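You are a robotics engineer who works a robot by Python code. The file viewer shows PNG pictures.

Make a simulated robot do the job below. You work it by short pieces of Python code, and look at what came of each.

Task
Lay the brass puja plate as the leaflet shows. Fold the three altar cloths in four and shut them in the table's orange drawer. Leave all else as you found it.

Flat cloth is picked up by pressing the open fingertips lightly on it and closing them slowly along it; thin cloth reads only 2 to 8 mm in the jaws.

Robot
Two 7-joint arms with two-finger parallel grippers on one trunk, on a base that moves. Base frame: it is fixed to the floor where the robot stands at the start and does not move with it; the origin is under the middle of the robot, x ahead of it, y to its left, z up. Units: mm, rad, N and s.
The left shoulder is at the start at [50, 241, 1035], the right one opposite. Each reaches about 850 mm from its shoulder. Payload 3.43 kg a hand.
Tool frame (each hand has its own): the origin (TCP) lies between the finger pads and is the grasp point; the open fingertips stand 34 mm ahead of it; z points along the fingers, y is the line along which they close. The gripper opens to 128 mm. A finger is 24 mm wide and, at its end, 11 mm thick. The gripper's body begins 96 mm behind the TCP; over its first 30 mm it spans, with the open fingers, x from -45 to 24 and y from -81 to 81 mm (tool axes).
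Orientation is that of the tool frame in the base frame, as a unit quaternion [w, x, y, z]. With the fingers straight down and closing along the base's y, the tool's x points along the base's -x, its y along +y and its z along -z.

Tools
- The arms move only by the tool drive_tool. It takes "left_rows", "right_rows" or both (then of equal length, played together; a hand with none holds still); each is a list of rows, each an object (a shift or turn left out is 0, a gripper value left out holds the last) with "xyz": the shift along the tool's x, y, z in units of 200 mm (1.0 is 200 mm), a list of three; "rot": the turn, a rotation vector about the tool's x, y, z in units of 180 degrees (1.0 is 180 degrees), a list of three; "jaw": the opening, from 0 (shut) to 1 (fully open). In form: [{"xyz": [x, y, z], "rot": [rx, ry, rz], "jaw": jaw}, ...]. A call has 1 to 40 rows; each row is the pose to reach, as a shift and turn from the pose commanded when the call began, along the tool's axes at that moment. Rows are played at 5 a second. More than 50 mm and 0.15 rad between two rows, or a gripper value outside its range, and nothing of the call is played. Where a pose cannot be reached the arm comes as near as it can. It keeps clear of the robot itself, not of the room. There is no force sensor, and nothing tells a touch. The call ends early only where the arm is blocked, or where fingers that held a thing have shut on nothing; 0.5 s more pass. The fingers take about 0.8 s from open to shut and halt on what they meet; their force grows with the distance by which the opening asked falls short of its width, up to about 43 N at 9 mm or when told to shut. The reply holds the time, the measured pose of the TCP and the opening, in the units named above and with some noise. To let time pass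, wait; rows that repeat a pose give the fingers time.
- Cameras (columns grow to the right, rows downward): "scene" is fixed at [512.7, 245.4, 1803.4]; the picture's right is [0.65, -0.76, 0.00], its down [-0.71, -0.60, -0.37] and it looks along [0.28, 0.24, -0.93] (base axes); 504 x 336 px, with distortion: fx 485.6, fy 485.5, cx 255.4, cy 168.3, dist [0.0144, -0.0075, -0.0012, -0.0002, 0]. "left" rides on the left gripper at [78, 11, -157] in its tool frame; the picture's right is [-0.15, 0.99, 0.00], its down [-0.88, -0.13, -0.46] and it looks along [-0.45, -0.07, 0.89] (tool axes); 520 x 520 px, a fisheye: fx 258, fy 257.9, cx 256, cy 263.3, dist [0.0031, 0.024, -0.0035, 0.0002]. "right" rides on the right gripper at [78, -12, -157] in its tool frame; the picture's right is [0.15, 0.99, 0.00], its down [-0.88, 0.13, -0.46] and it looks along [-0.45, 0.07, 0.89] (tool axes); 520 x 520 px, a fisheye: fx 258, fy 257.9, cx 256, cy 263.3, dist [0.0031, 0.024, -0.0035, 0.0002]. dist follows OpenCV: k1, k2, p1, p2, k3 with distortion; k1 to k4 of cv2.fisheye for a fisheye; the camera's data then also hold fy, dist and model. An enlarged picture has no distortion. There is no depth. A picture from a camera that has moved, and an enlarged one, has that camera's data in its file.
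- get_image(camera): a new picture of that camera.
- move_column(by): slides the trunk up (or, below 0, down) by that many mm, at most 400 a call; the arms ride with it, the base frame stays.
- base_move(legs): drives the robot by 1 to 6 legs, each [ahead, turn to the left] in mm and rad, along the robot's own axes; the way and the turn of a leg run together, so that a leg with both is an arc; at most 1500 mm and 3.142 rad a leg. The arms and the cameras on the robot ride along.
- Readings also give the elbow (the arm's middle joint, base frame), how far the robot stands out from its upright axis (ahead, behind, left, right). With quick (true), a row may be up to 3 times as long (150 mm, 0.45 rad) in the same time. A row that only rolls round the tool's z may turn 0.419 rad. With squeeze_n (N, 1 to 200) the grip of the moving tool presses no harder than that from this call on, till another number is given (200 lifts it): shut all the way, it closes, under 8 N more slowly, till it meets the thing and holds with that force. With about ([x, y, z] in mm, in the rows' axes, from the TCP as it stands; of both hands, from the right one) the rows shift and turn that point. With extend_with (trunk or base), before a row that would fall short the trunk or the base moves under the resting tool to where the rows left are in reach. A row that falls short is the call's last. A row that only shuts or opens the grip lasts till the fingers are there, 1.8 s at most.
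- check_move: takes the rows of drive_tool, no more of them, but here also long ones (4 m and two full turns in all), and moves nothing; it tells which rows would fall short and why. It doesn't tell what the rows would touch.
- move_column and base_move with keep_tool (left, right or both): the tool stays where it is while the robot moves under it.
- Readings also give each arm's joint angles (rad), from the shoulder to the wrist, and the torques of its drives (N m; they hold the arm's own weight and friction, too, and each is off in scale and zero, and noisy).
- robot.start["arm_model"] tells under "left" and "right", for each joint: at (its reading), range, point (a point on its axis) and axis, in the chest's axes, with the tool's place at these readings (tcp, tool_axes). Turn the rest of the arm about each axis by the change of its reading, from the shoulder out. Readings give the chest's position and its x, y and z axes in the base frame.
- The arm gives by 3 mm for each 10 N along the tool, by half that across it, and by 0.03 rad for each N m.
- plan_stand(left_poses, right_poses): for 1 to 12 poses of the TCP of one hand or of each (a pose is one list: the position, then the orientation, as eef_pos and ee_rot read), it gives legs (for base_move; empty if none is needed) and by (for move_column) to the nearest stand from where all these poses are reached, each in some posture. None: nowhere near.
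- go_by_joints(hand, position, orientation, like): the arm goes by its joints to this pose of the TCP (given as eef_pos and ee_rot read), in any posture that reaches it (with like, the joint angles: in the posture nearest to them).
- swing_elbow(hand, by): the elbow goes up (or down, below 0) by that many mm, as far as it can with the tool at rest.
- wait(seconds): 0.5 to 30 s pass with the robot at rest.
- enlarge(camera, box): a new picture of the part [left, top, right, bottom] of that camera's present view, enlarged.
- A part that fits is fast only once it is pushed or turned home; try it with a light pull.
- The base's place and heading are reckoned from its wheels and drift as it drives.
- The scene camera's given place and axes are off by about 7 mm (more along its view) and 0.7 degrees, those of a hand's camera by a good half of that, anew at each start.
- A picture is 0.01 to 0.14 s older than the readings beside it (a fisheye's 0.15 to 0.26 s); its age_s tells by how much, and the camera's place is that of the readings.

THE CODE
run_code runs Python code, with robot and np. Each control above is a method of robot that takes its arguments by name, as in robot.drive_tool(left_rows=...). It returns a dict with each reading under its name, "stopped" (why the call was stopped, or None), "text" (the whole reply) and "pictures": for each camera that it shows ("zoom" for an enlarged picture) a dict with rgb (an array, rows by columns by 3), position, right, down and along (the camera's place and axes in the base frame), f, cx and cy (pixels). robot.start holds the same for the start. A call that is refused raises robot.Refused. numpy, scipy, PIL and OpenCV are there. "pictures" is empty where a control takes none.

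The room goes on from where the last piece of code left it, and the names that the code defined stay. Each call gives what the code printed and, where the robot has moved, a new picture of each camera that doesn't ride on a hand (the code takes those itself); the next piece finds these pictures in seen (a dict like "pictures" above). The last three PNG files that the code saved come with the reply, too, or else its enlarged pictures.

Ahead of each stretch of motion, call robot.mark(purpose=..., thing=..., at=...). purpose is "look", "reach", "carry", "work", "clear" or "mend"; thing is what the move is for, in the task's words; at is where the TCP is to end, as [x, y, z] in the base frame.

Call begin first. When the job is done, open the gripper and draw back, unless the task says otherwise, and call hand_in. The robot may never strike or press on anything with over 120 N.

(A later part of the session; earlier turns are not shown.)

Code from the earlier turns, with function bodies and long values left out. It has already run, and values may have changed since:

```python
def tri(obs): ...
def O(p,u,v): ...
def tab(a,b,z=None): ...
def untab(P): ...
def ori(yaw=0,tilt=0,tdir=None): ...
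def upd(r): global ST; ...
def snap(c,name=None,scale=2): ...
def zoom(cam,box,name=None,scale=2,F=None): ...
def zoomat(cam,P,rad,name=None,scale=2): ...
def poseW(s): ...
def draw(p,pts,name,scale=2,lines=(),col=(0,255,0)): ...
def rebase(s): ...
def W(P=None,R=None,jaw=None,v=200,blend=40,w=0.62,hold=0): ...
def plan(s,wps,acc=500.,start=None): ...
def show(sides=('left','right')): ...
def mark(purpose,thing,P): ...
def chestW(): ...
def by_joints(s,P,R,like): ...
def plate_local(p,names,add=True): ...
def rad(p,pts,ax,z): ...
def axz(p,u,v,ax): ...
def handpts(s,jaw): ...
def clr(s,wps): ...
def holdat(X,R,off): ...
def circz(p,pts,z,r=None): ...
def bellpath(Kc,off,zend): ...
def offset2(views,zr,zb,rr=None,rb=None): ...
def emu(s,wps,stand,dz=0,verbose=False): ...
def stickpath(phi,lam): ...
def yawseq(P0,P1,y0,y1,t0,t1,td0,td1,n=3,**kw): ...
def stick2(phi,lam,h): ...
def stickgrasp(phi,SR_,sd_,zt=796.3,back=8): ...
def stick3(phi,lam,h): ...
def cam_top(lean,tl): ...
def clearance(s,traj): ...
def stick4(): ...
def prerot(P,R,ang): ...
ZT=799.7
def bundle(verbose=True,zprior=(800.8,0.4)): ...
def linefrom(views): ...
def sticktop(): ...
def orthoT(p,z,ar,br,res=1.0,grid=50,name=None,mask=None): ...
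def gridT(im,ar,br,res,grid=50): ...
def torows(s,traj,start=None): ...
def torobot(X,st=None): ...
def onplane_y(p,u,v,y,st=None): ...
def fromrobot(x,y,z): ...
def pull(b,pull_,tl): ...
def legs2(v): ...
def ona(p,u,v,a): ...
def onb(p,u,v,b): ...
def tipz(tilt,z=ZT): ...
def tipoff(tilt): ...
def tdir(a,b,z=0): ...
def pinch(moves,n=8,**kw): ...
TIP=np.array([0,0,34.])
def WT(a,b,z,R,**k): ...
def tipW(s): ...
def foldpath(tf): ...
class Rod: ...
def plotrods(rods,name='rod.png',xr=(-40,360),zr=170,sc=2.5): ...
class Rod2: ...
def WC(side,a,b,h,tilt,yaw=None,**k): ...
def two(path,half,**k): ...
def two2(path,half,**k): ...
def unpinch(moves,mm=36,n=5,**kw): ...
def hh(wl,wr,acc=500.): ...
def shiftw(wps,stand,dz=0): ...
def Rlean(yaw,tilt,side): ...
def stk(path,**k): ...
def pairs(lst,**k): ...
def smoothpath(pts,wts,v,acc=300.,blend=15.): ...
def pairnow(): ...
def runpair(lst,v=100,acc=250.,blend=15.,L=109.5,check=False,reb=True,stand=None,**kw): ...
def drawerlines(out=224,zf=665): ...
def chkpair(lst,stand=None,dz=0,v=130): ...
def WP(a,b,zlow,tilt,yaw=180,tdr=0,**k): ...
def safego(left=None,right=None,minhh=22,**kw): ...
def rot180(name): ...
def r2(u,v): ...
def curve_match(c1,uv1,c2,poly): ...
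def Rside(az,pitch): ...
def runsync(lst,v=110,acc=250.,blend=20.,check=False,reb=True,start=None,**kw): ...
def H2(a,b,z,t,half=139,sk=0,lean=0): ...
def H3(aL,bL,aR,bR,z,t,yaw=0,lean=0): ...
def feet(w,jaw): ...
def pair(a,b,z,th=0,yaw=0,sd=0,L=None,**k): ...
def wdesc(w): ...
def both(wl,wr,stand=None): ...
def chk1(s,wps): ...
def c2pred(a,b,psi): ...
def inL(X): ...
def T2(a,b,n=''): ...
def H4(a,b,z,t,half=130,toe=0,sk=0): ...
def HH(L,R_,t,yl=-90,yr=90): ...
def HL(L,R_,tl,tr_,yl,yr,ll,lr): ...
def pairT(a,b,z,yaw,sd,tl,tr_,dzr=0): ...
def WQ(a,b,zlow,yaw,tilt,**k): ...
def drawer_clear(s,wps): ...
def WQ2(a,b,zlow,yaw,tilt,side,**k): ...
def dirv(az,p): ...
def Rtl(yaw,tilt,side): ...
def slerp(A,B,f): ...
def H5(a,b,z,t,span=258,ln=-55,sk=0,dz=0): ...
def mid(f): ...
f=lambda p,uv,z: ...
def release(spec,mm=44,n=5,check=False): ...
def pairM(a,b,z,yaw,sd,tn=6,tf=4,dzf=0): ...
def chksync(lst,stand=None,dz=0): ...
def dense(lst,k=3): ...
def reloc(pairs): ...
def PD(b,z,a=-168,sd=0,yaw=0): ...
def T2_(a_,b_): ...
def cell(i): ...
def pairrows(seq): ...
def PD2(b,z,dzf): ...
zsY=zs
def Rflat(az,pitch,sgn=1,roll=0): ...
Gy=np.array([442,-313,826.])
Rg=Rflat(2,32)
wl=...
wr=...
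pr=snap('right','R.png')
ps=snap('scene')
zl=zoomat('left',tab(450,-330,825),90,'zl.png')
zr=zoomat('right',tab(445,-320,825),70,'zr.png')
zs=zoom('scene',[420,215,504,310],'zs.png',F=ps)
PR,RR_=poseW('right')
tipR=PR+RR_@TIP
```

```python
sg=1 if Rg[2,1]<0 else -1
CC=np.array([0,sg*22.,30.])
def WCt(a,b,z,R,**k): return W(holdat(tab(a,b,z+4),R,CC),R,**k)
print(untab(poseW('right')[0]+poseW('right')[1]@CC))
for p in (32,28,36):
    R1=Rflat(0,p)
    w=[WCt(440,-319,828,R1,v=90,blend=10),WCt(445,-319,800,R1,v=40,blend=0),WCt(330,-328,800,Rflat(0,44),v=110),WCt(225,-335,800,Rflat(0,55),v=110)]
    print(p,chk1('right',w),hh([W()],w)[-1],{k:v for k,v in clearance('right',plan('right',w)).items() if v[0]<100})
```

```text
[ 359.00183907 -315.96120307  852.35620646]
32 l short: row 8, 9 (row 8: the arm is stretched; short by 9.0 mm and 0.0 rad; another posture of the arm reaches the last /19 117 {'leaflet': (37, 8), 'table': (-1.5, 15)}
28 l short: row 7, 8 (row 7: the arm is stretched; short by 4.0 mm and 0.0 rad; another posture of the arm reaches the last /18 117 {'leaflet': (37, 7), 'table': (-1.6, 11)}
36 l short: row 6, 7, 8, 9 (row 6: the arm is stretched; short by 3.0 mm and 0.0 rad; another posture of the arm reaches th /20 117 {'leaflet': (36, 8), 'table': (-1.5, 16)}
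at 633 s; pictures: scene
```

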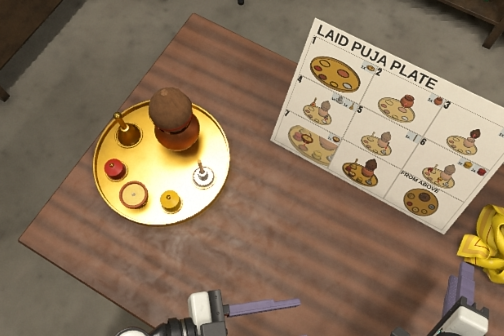

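```python
def WCj(a,b,z,R,jaw,**k): return W(holdat(tab(a,b,z+4),R,np.array([0,sg*(jaw/2+7.),30.])),R,jaw=jaw,**k)
for jw in (30,6):
  for az in (0,8,14):
    for p in (25,30):
        R1=Rflat(az,p)
        w=[WCj(438,-319,828,R1,jw,v=90,blend=10),WCj(443,-319,800,R1,jw,v=40,blend=0),WCj(330,-328,800,Rflat(az,44),jw,v=110),WCj(225,-335,800,Rflat(0,55),jw,v=110)]
        X=w[1]['P']+handpts('right',jw/128)@R1.T; body=X[(handpts('right',jw/128)[:,2]<-90),2].min()-ZT
        print(jw,az,p,chk1('right',w)[:90],'body',round(body))
```

```text
30 0 25 l short: row 8 (row 8: the arm is stretched; short by 7.0 mm and 0.0 rad; another posture  body 4
30 0 30 l short: row 7, 8 (row 7: joint 4 at its end ; short by 3.0 mm and 0.0 rad; another postur body 16
30 8 25 l short: row 4, 5, 6, 7, 8, 9 (row 4: joint 3, 5 at its end ; short by 11.0 mm and 0.035 r body 4
30 8 30 ok body 16
30 14 25 l short: row 3, 4, 5, 6, 7, 8, 9, 10 (row 3: joint 3, 5 at its end ; short by 13.0 mm and  body 4
30 14 30 ok body 16
6 0 25 l short: row 8 (row 8: the arm is stretched; short by 8.0 mm and 0.0 rad; another posture  body -7
6 0 30 l short: row 8 (row 8: the arm is stretched; short by 9.0 mm and 0.0 rad; another posture  body 6
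6 8 25 l short: row 4, 5, 6, 7, 8, 9 (row 4: joint 3, 5 at its end ; short by 17.0 mm and 0.035 r body -7
6 8 30 ok body 6
6 14 25 l short: row 3, 4, 5, 6, 7, 8, 9, 10 (row 3: joint 3, 5 at its end ; short by 19.0 mm and  body -7
6 14 30 ok body 6
at 633 s; pictures: scene
```

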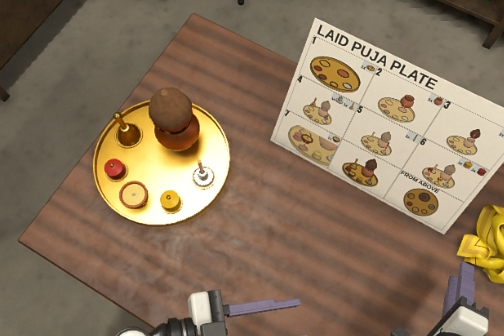

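```python
R1=Rflat(12,31)
w=[WCj(436,-319,830,R1,30,v=90,blend=12),WCj(443,-318.5,801,R1,30,v=35,blend=0)]
mark('reach','yellow altar cloth',w[-1]['P'])
safego(right=w)
pl=snap('left'); pr=snap('right'); zl=zoomat('left',tab(450,-330,815),80,'zl.png'); zr=zoomat('right',tab(445,-320,810),60,'zr.png')
```

```text
9 rows; right hand would fall short: row 9 (row 9: the arm is stretched; short by 4.0 mm and 0.0 rad; the last pose is in reach with the trunk moved by -150.0 mm; with extend_with the robot looks for a place from which the rows are in reach)
at 633 s; pictures: scene, zl.png, zr.png
```

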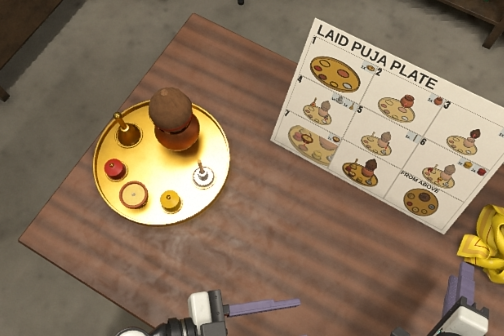

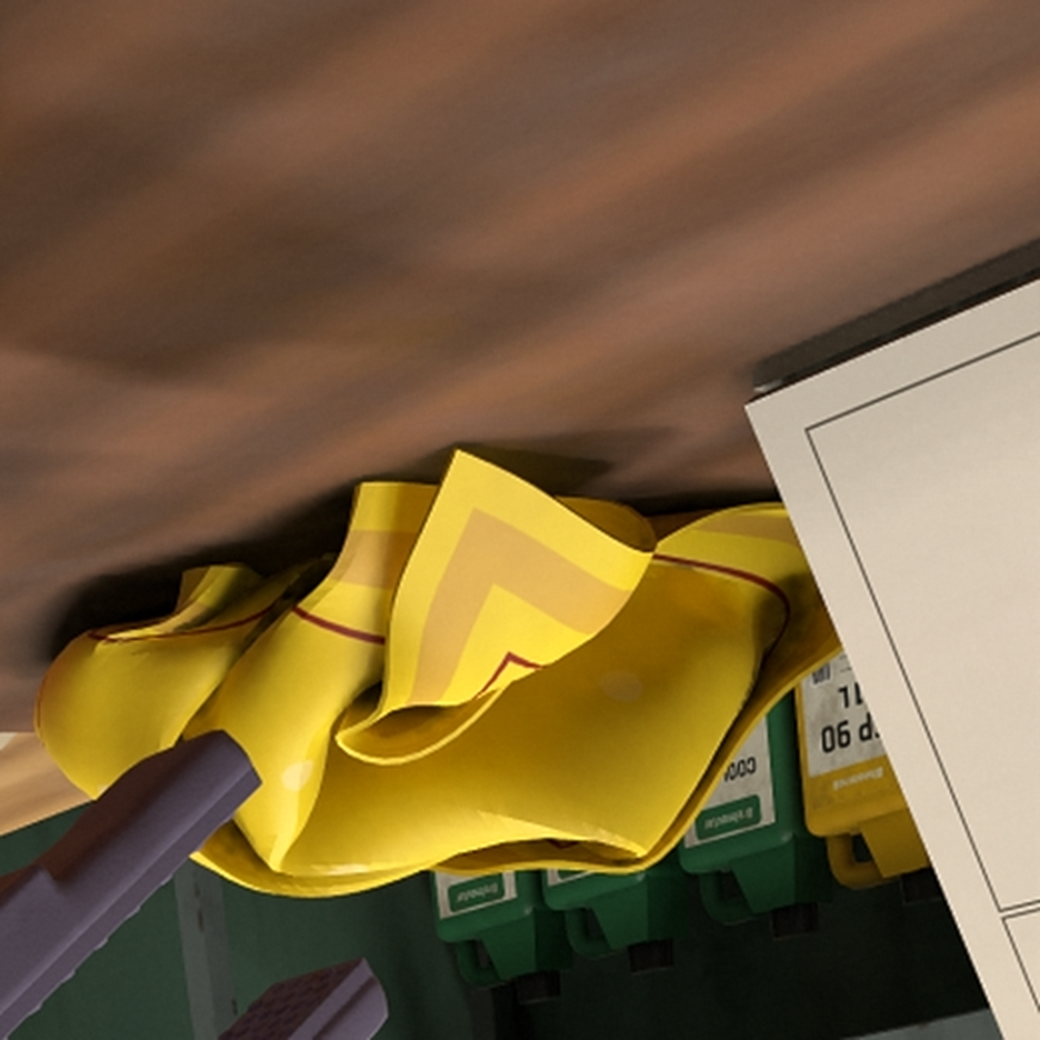

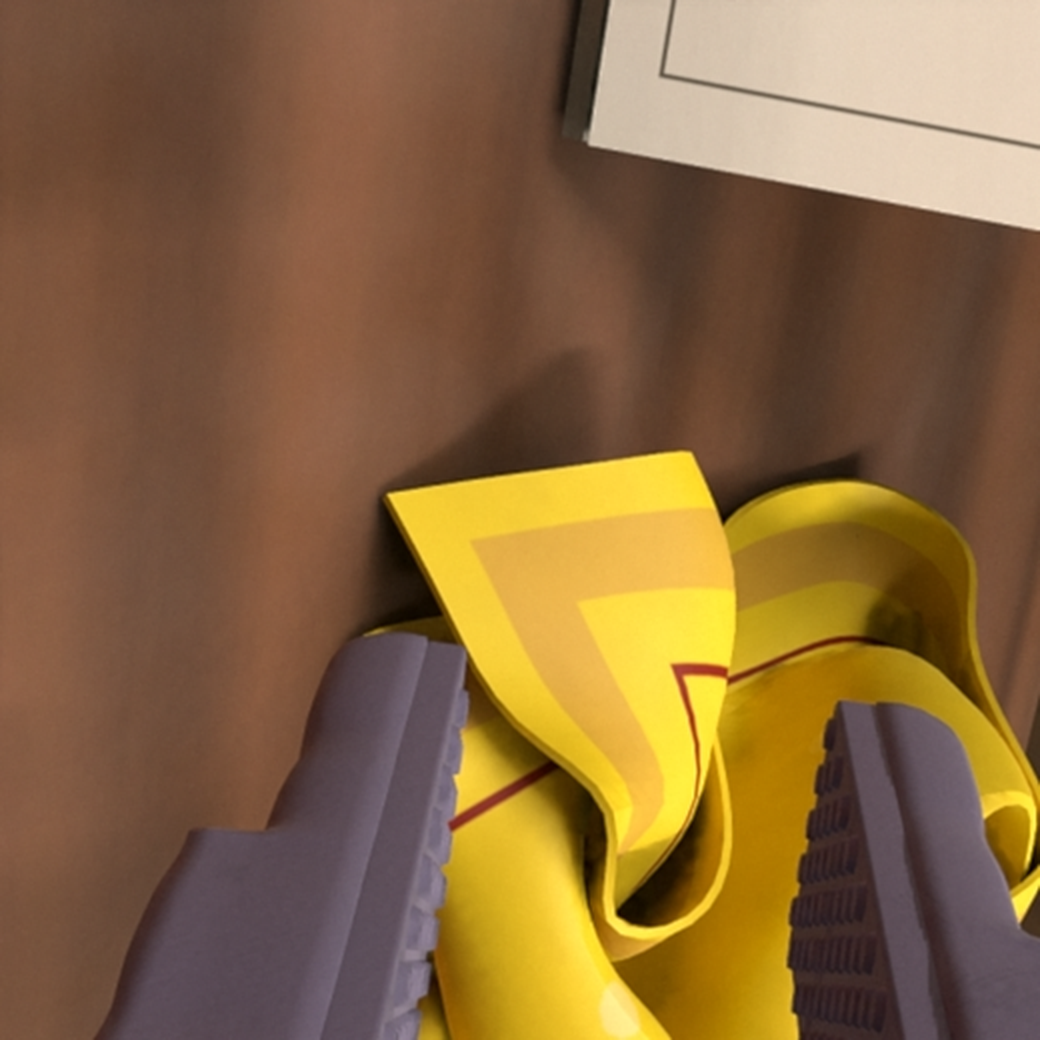

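```python
R1=Rflat(6,32)
w=[WCj(440,-319,858,R1,30,v=110,blend=0)]
mark('reach','yellow altar cloth',WCj(444,-319,801,R1,30)['P'])
if safego(right=w) is not None:
    r=upd(robot.move_column(by=-35)); print(r['stopped']); rebase('left'); rebase('right'); print(chestW()[0][2]); show()
    pr=snap('right'); zr=zoomat('right',tab(445,-320,810),60,'zr0.png')
    safego(right=[WCj(444,-319,801,R1,30,v=35,blend=0)])
pl=snap('left'); pr=snap('right'); zl=zoomat('left',tab(450,-330,815),80,'zl.png'); zr=zoomat('right',tab(445,-320,810),60,'zr.png')
```

```text
5 rows; every row is in reach
t 634.8 5 rows
right tab [ 426.8 -320.6  897.3] err [-0.5  0.1 -0.7] rot err 0.0046 open 30.2 q [1.33, 0.09, -1.9, 0.65, -2.55, 0.44, -0.24] elb [  -5. -479. 1137.]
None
1182.7
left tab [113.8 -64.7 949.6] err [0. 0. 0.] rot err 0.0 open 45.6 q [0.49, 1.25, -0.97, 2.07, -0.52, 0.08, 1.59] elb [-234.  302. 1087.]
right tab [ 426.6 -320.3  862.3] err [0. 0. 0.] rot err 0.0 open 30.2 q [1.34, 0.08, -1.92, 0.65, -2.54, 0.44, -0.22] elb [  -5. -478. 1104.]
4 rows; every row is in reach
t 637.0 4 rows
right tab [ 430.1 -320.3  842.6] err [ 0.3 -0.1 -3. ] rot err 0.0022 open 29.8 q [1.28, 0.01, -1.93, 0.48, -2.48, 0.36, -0.3] elb [ -10. -455. 1087.]
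at 637 s; pictures: scene, zr0.png, zl.png, zr.png
```

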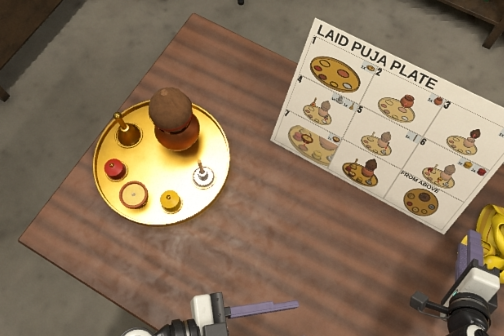

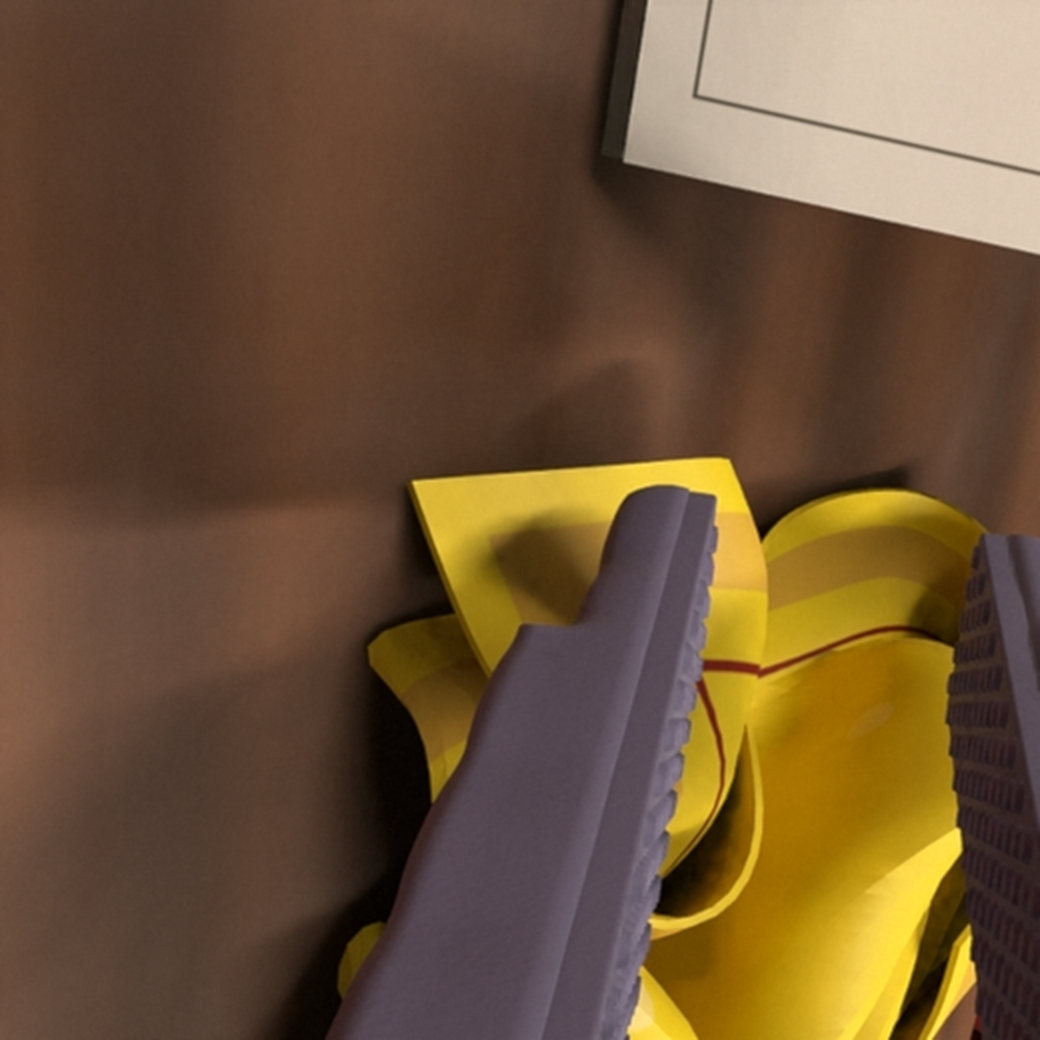

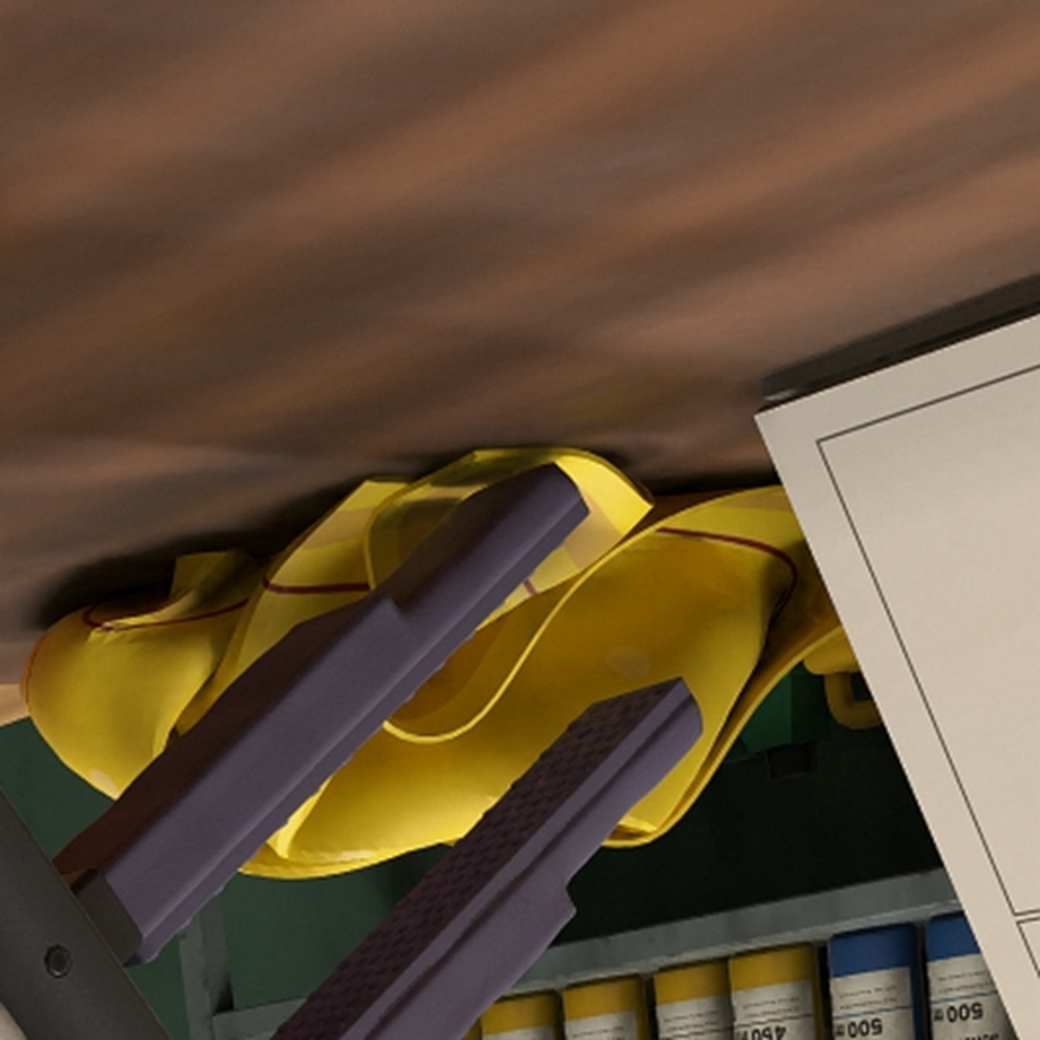

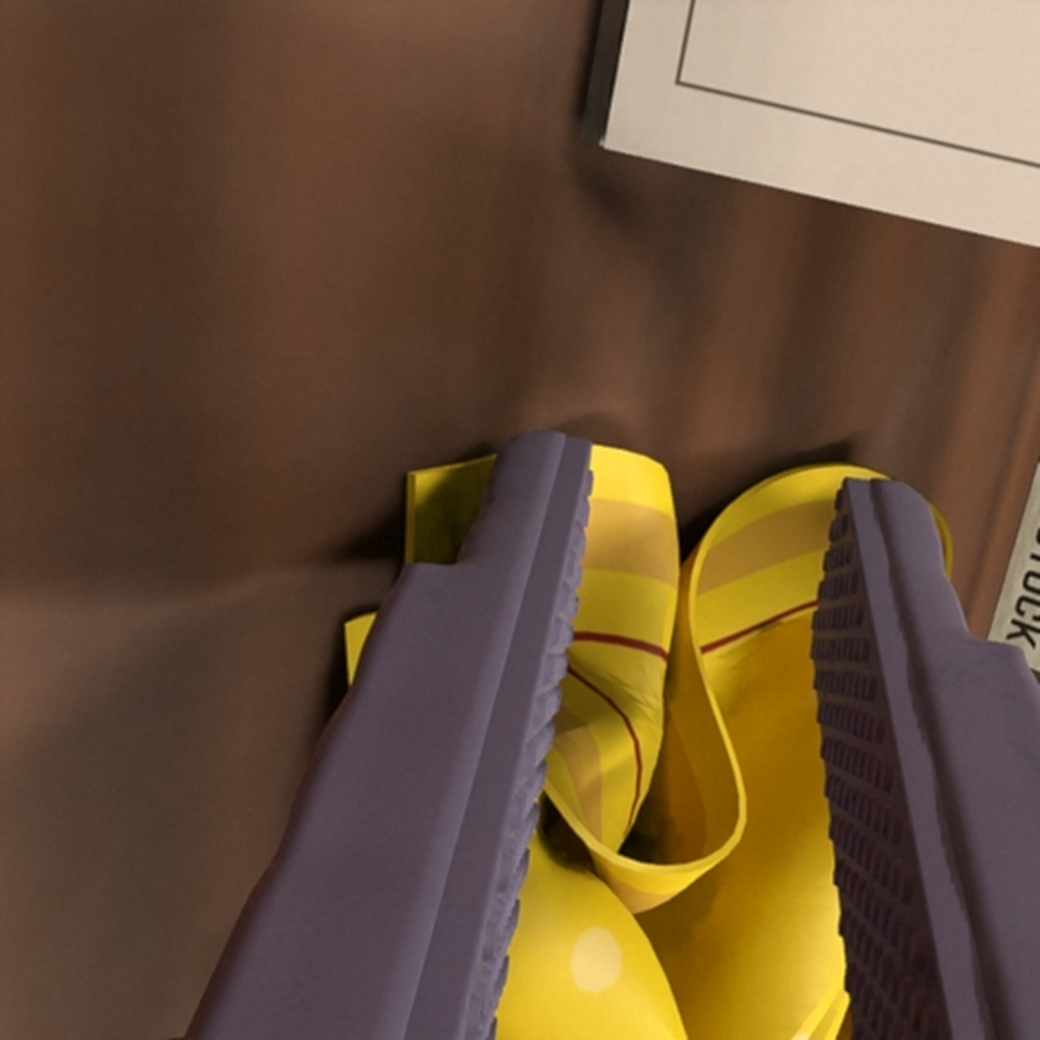

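```python
w=[WCj(436,-319.5,802.4,R1,30,v=40,blend=5),WCj(330,-328,802.4,Rflat(3,44),30,v=90,blend=20),WCj(222,-335,802.4,Rflat(0,56),30,v=100,blend=0)]
mark('work','yellow altar cloth',w[-1]['P'])
safego(right=w,acc=200)
pl=snap('left'); pr=snap('right','R.png'); ps=snap('scene','S.png'); zl=zoomat('left',tab(290,-340,815),130,'zl.png')
```

```text
12 rows; every row is in reach
t 640.1 13 rows
right tab [ 225.5 -334.5  844.7] err [-1.9 -0.8 -1.1] rot err 0.0096 open 29.5 q [1.49, 0.44, -1.92, 1.6, -2.32, 1.04, -0.09] elb [ -20. -587. 1153.]
at 640 s; pictures: scene, R.png, S.png, zl.png
```

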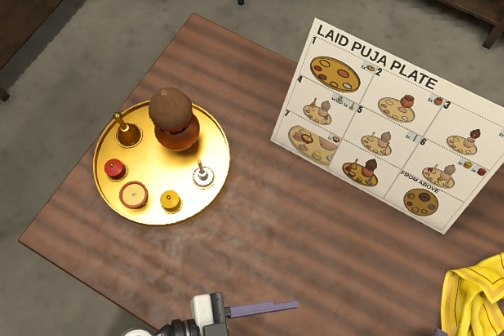

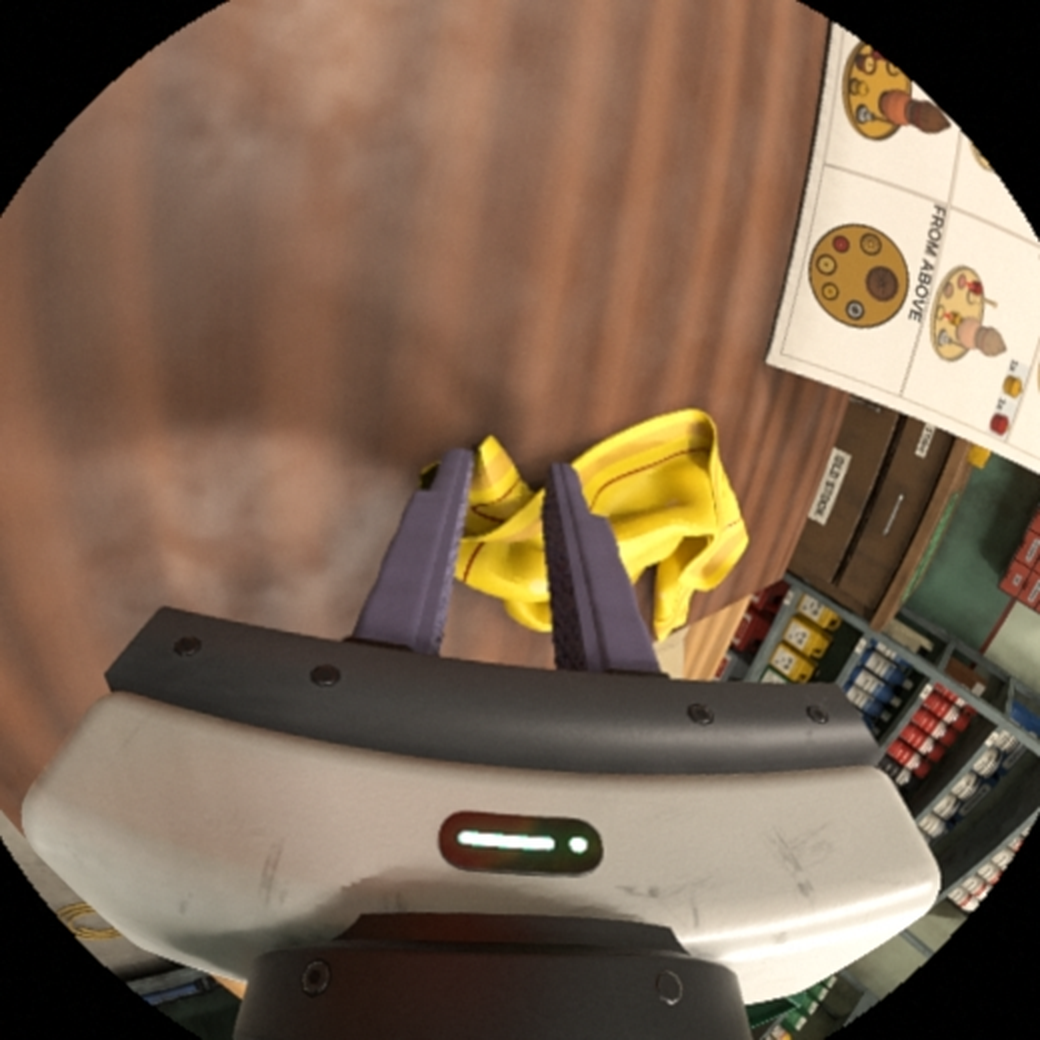

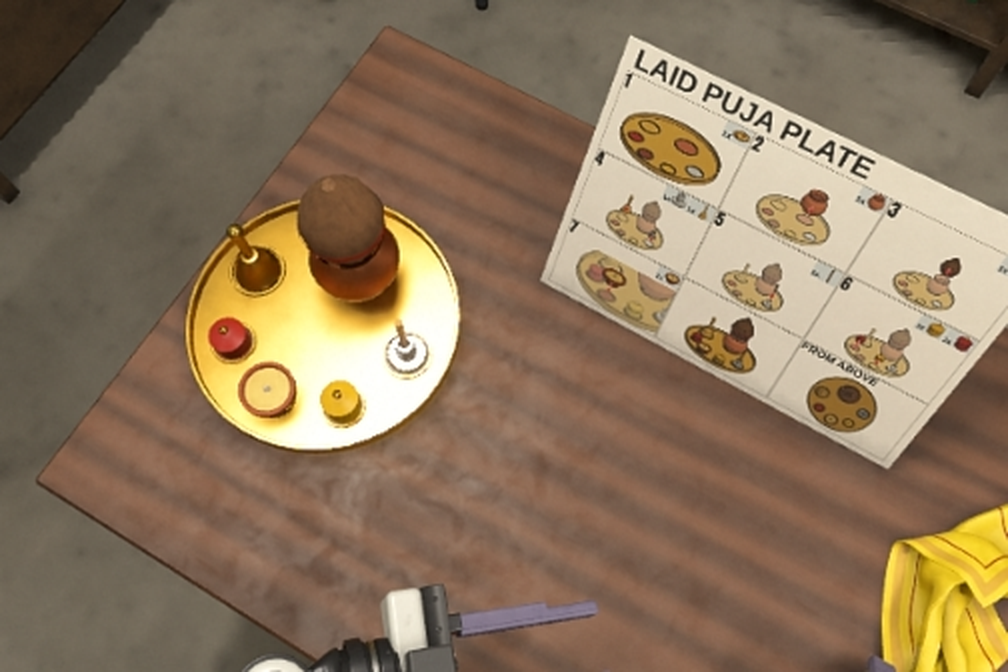

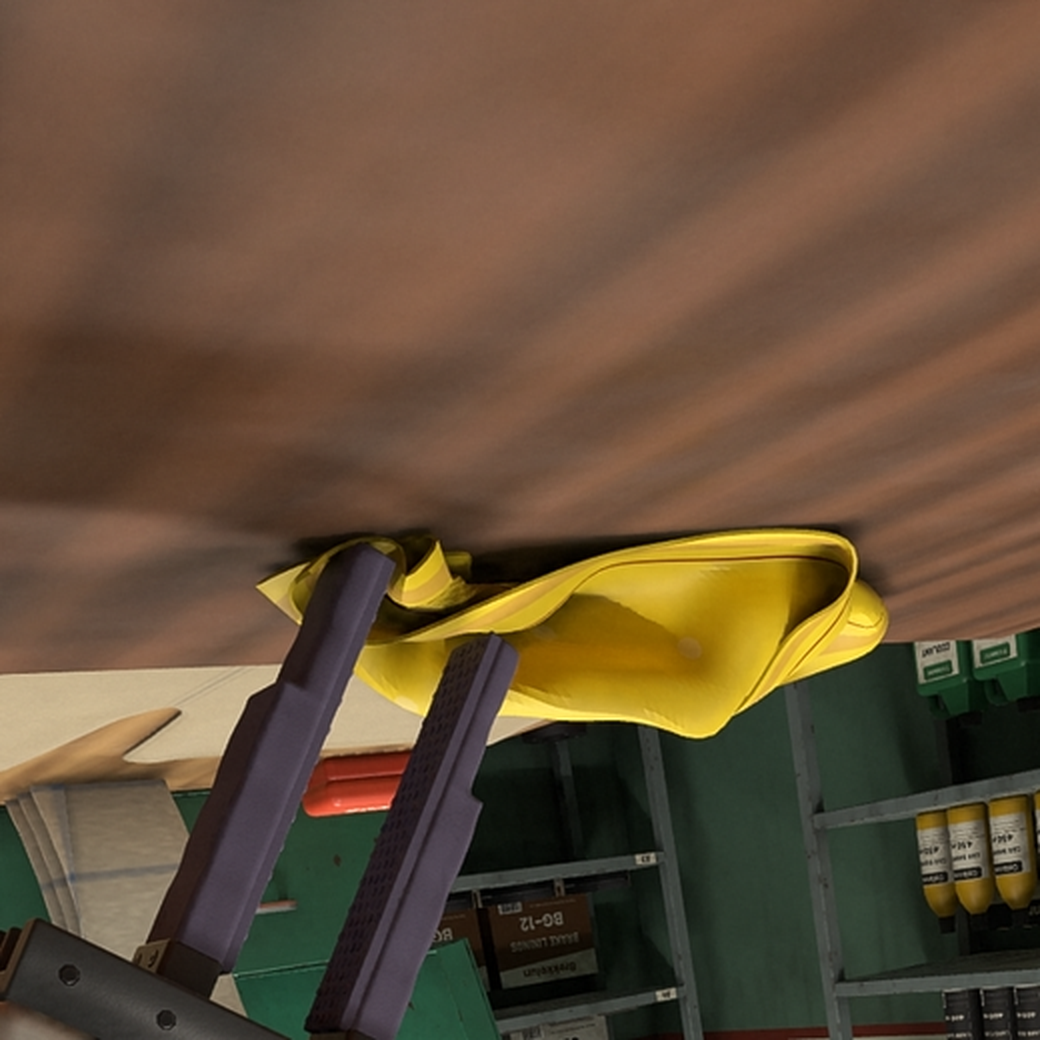

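```python
w=[WCj(219,-335,822,Rflat(0,62),30,v=80,blend=10),WT(205,-338,852,ori(270,4,0),jaw=40,v=90,blend=0)]
mark('reach','yellow altar cloth',WT(215,-345,801,ori(270,0,0))['P'])
safego(right=w)
pl=snap('left'); pr=snap('right'); zl=zoomat('left',tab(235,-350,815),70,'zl.png'); zr=zoomat('right',tab(235,-350,810),70,'zr.png')
```

```text
5 rows; every row is in reach
t 641.7 5 rows
right tab [ 201.  -338.1  882.1] err [1.6 0.3 3.8] rot err 0.0143 open 38.2 q [1.55, 0.34, -1.76, 1.22, -1.57, 1.34, -0.68] elb [  -8. -555. 1174.]
at 642 s; pictures: scene, zl.png, zr.png
```

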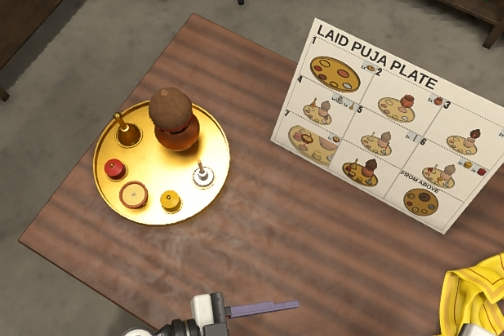

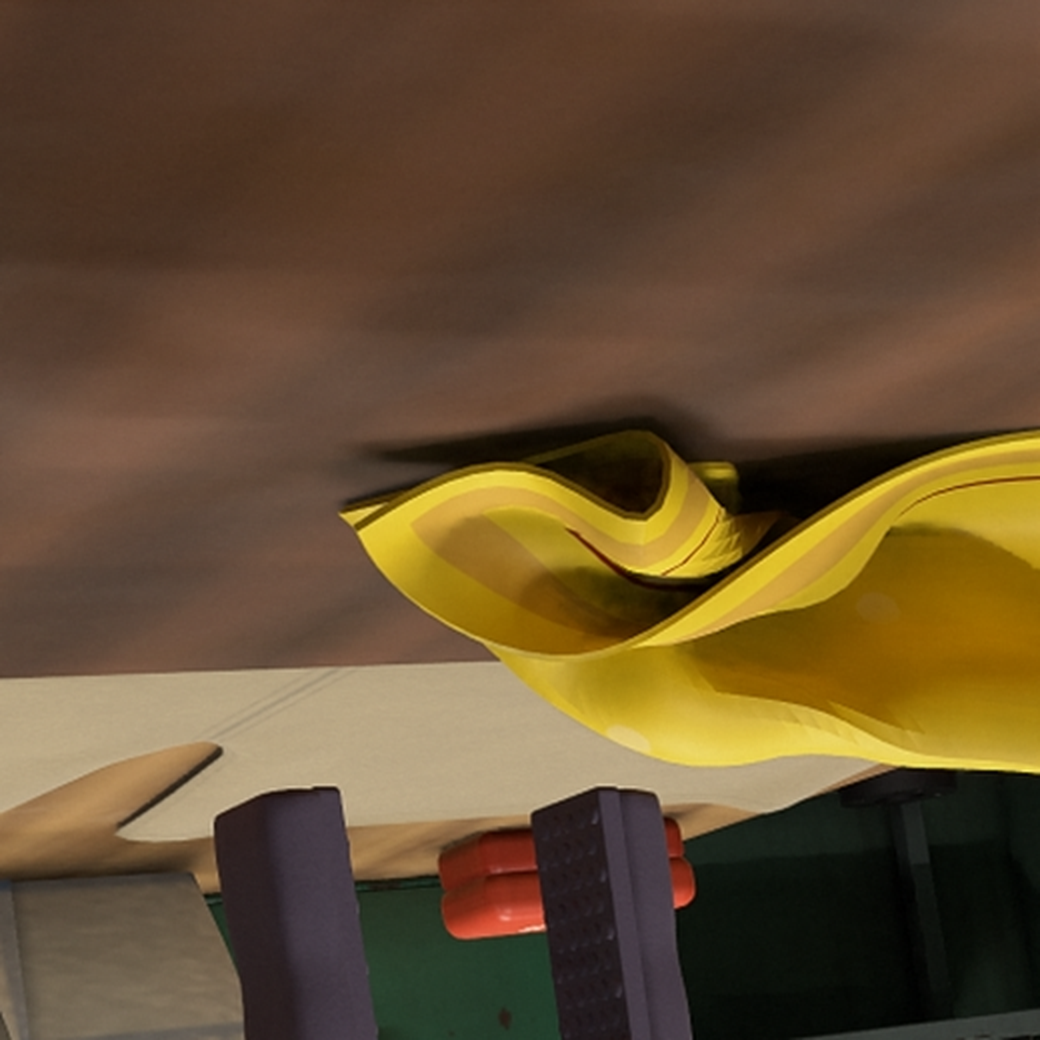

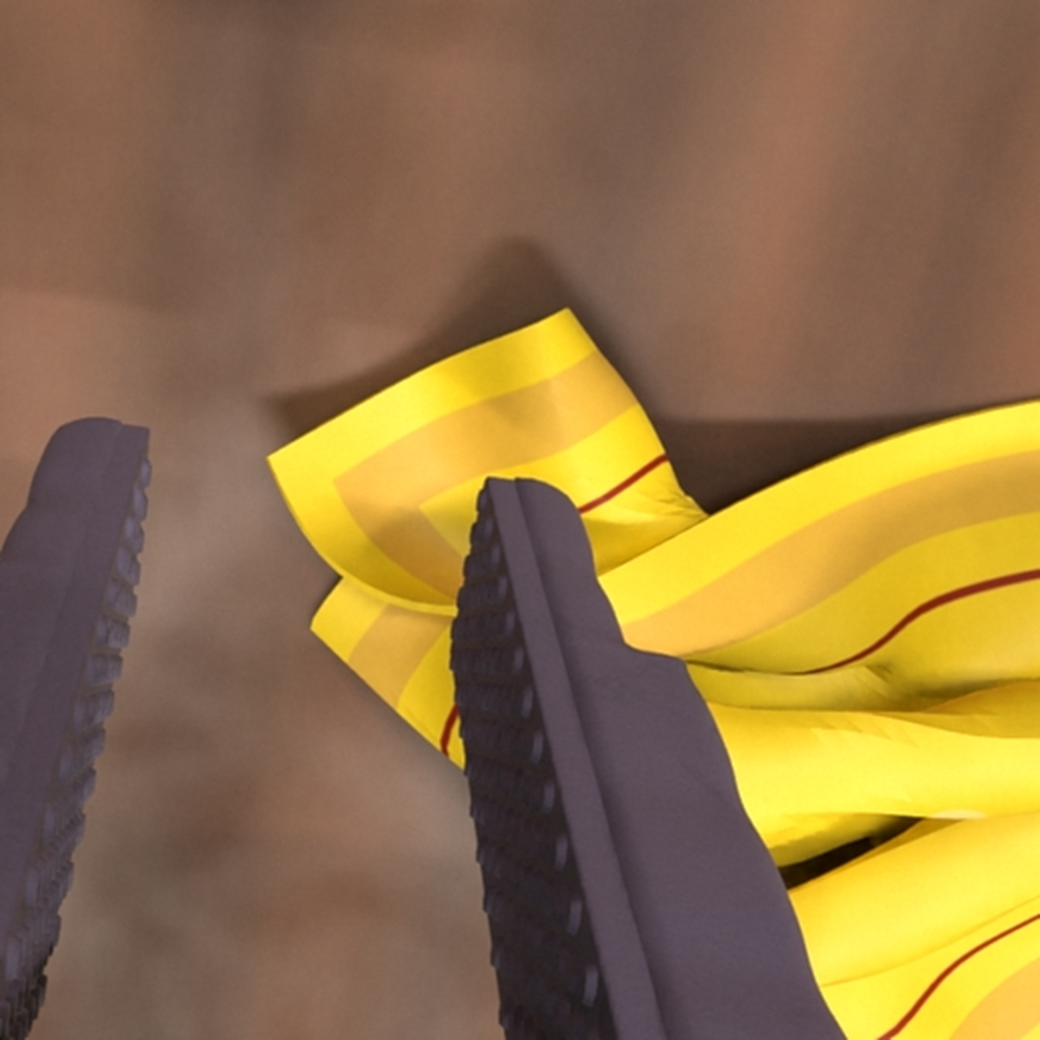

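```python
pl=snap('left'); pr=snap('right'); zl=zoomat('left',tab(222,-342,812),45,'zl.png'); zr=zoomat('right',tab(222,-342,812),45,'zr.png'); show(['right'])
```

```text
right tab [ 201.  -338.1  882.1] err [1.6 0.3 3.8] rot err 0.0143 open 38.2 q [1.55, 0.34, -1.76, 1.22, -1.57, 1.34, -0.68] elb [  -8. -555. 1174.]
at 642 s; pictures: zl.png, zr.png
```

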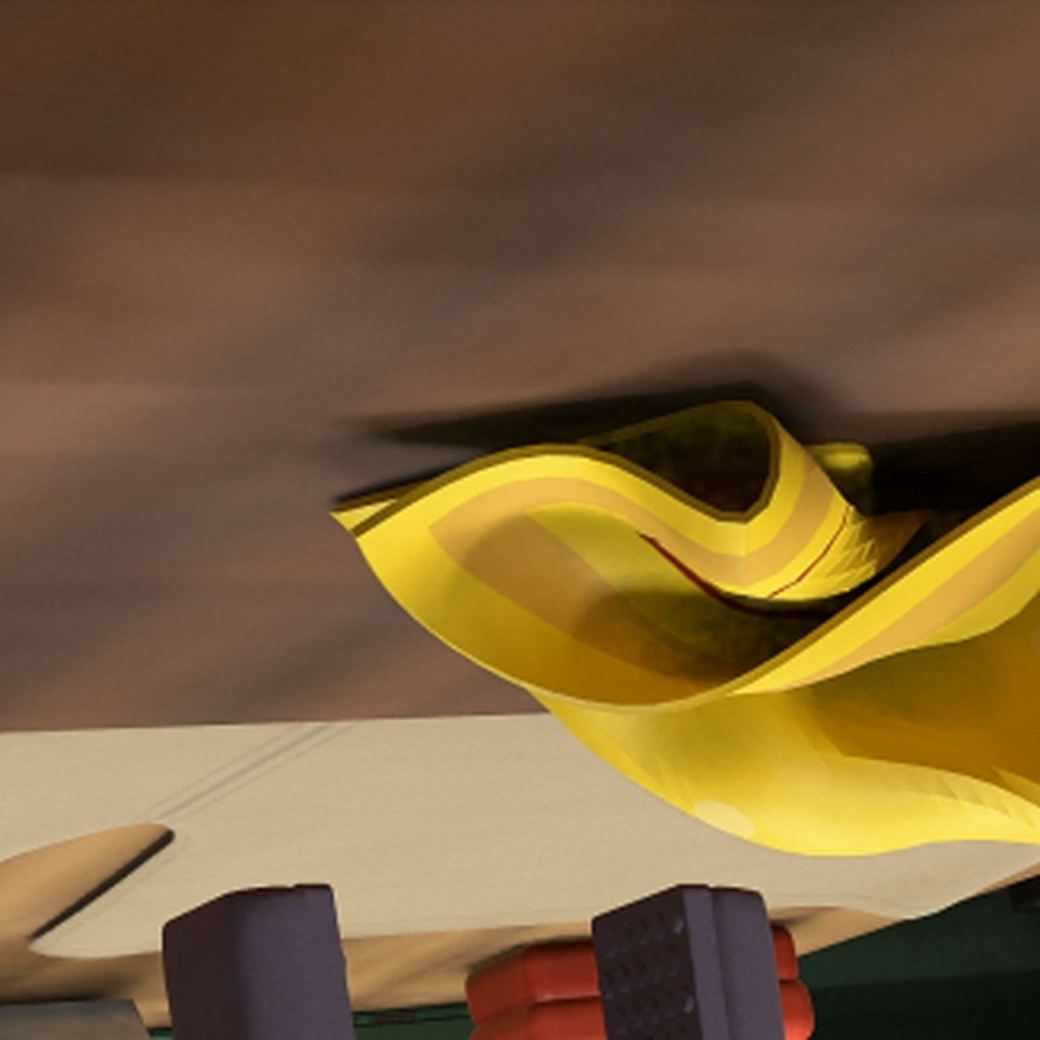

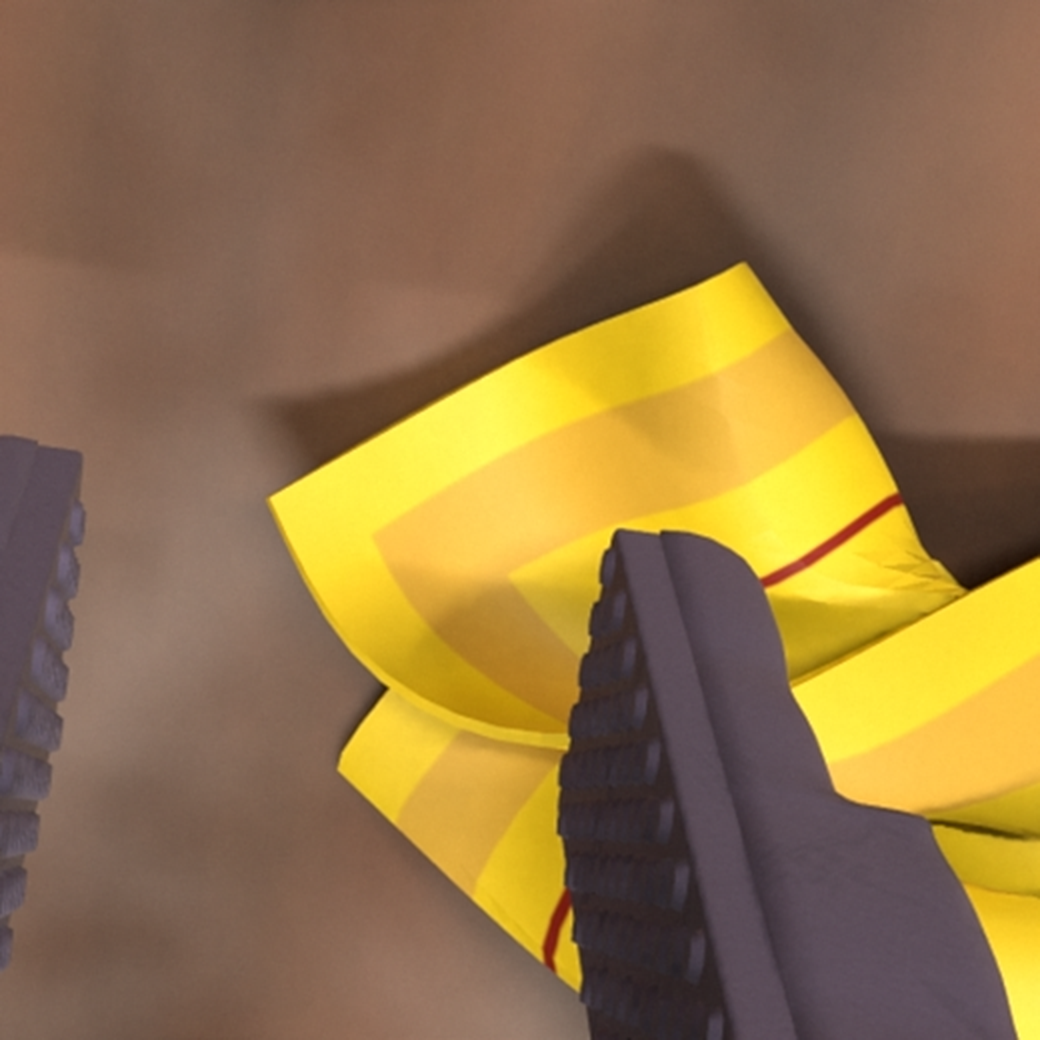

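```python
for nm,a_,b_ in [('tip',(357,537),(268,499)),('so',(430,527),(374,537)),('si',(530,511),(509,575)),('under',(331,514),(338,768)),('e1crest',(745,515),(744,263))]: print(nm,T2_(a_,b_))
e2L=[(357,537),(380,585),(420,625),(470,660),(530,688),(600,706),(660,708),(735,690)]
for uv in [(300,575),(340,645),(388,690),(440,718),(500,738),(565,748)]: print('e2',curve_match(zr,uv,zl,e2L))
e1L=[(357,537),(410,497),(470,465),(540,448),(600,455),(660,488),(720,518),(745,515)]
for uv in [(380,435),(500,368),(620,315)]: print('e1',curve_match(zr,uv,zl,e1L))
print('under',[f(zr,uv,806).tolist() for uv in [(388,692),(400,822),(478,893),(550,965)]])
r=robot.get_image(camera='right'); upd(r); show(['right'])
```

```text
tip ([209.1, -344.8, 815.1], 0.1)
so ([218.9, -347.8, 813.4], 0.1)
si ([232.0, -350.7, 811.2], 0.5)
under ([219.5, -374.0, 805.9], 0.0)
e1crest ([243.6, -319.4, 818.9], 1.6)
e2 (array([ 212.7, -351.7,  814.5]), 0.0, array([362., 547.]))
e2 (array([ 216.7, -356.4,  818.3]), 0.0, array([388., 593.]))
e2 (array([ 221. , -358.9,  821.3]), 0.0, array([422., 626.]))
e2 (array([ 225.5, -359.8,  824.1]), 0.0, array([462., 654.]))
e2 (array([ 230.6, -359.9,  826.7]), 0.0, array([508., 678.]))
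e2 (array([ 235.8, -359.3,  828.8]), 0.1, array([556., 695.]))
e1 (array([ 218.4, -339.6,  810.3]), 0.0, array([448., 477.]))
e1 (array([ 228. , -332.7,  809.2]), 0.1, array([555., 450.]))
e1 (array([ 236.4, -325.2,  815.4]), 0.0, array([670., 493.]))
under [[214.0, -360.7, 806.0], [217.2, -374.1, 806.0], [226.0, -380.9, 806.0], [234.4, -388.1, 806.0]]
right tab [ 201.  -338.1  882.1] err [1.6 0.3 3.8] rot err 0.0143 open 38.2 q [1.55, 0.34, -1.76, 1.22, -1.57, 1.34, -0.68] elb [  -8. -555. 1174.]
at 642 s; pictures: none, as the robot has not moved
```

```python
Tc=np.array([209.1,-344.8]); 
def WS(u,v,z,az,p,jaw=30,**k):
    R=Rflat(az,p); U=np.array([np.cos(np.radians(az)),np.sin(np.radians(az))]); V=np.array([U[1],-U[0]]); ab=Tc+U*u+V*v
    return W(holdat(tab(ab[0],ab[1],z),R,np.array([0,sg*jaw/2.,34.])),R,jaw=jaw,**k)
for az in (28,20,10):
  for p in (33,38):
    w=[WS(-30,9,835,az,p+8,v=100,blend=15),WS(-14,9,813,az,p,v=70,blend=5),WS(-4,9,810.3,az,p,v=40,blend=0),WS(19,9,811,az,p,v=40)] if False else None
    def ws(u,z,pp=p,**k):
        x=WS(u,9,z,az,pp); x.update(k); return x
    w=[ws(-30,835,p+8,v=100,blend=15),ws(-14,813,v=70,blend=5),ws(-4,810.3,v=40,blend=0),ws(19,811,v=40)]
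    X=w[-1]['P']+handpts('right',30/128)@w[-1]['R'].T; body=X[(handpts('right',30/128)[:,2]<-90)]
    print(az,p,chk1('right',w),'body',round(body[:,2].min()-ZT),clearance('right',plan('right',w))['table'],min(hh([W()],w)))
```

```text
28 33 ok body 27 (1.4, 10) 146
28 38 ok body 39 (1.9, 9) 146
20 33 l short: row 9, 10, 11, 12, 13, 14 (row 9: joint 5 at its end ; short by 11.0 mm and 0.07 rad; another posture of the ar /14 body 27 (1.4, 10) 144
20 38 ok body 39 (1.9, 9) 144
10 33 l short: row 8, 9, 10, 11, 12, 13 (row 8: joint 5 at its end ; short by 14.0 mm and 0.087 rad; another posture of the ar /13 body 27 (1.4, 9) 141
10 38 l short: row 8, 9, 10, 11, 12 (row 8: joint 5 at its end ; short by 12.0 mm and 0.052 rad; another posture of the arm re /12 body 39 (1.9, 8) 142
at 642 s; pictures: scene
```

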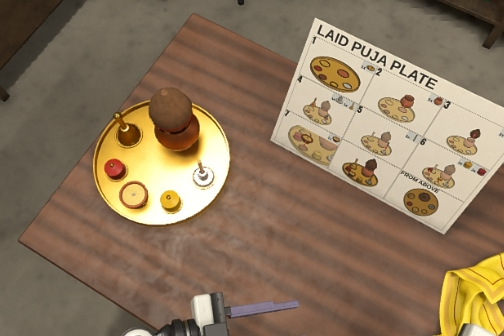

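```python
az,p=28,33
def ws(u,z,pp=None,v_=9,**k):
    x=WS(u,v_,z,az,pp or p); x.update(k); return x
w=[ws(-32,838,p+10,v=100,w=0.7,blend=15),ws(-16,814,v=70,blend=5),ws(-5,811,v=40,blend=0)]
mark('reach','yellow altar cloth',ws(18,811)['P'])
safego(right=w)
pl=snap('left'); pr=snap('right'); zl=zoomat('left',tab(212,-342,812),45,'zl.png'); zr=zoomat('right',tab(218,-345,815),45,'zr.png')
```

```text
10 rows; every row is in reach
t 644.6 10 rows
right tab [ 191.7 -365.3  841.8] err [-0.8  0.6  0.3] rot err 0.0091 open 31.2 q [0.64, 0.83, -1.1, 1.87, -2.83, 0.61, -0.8] elb [-168. -687. 1010.]
at 645 s; pictures: scene, zl.png, zr.png
```

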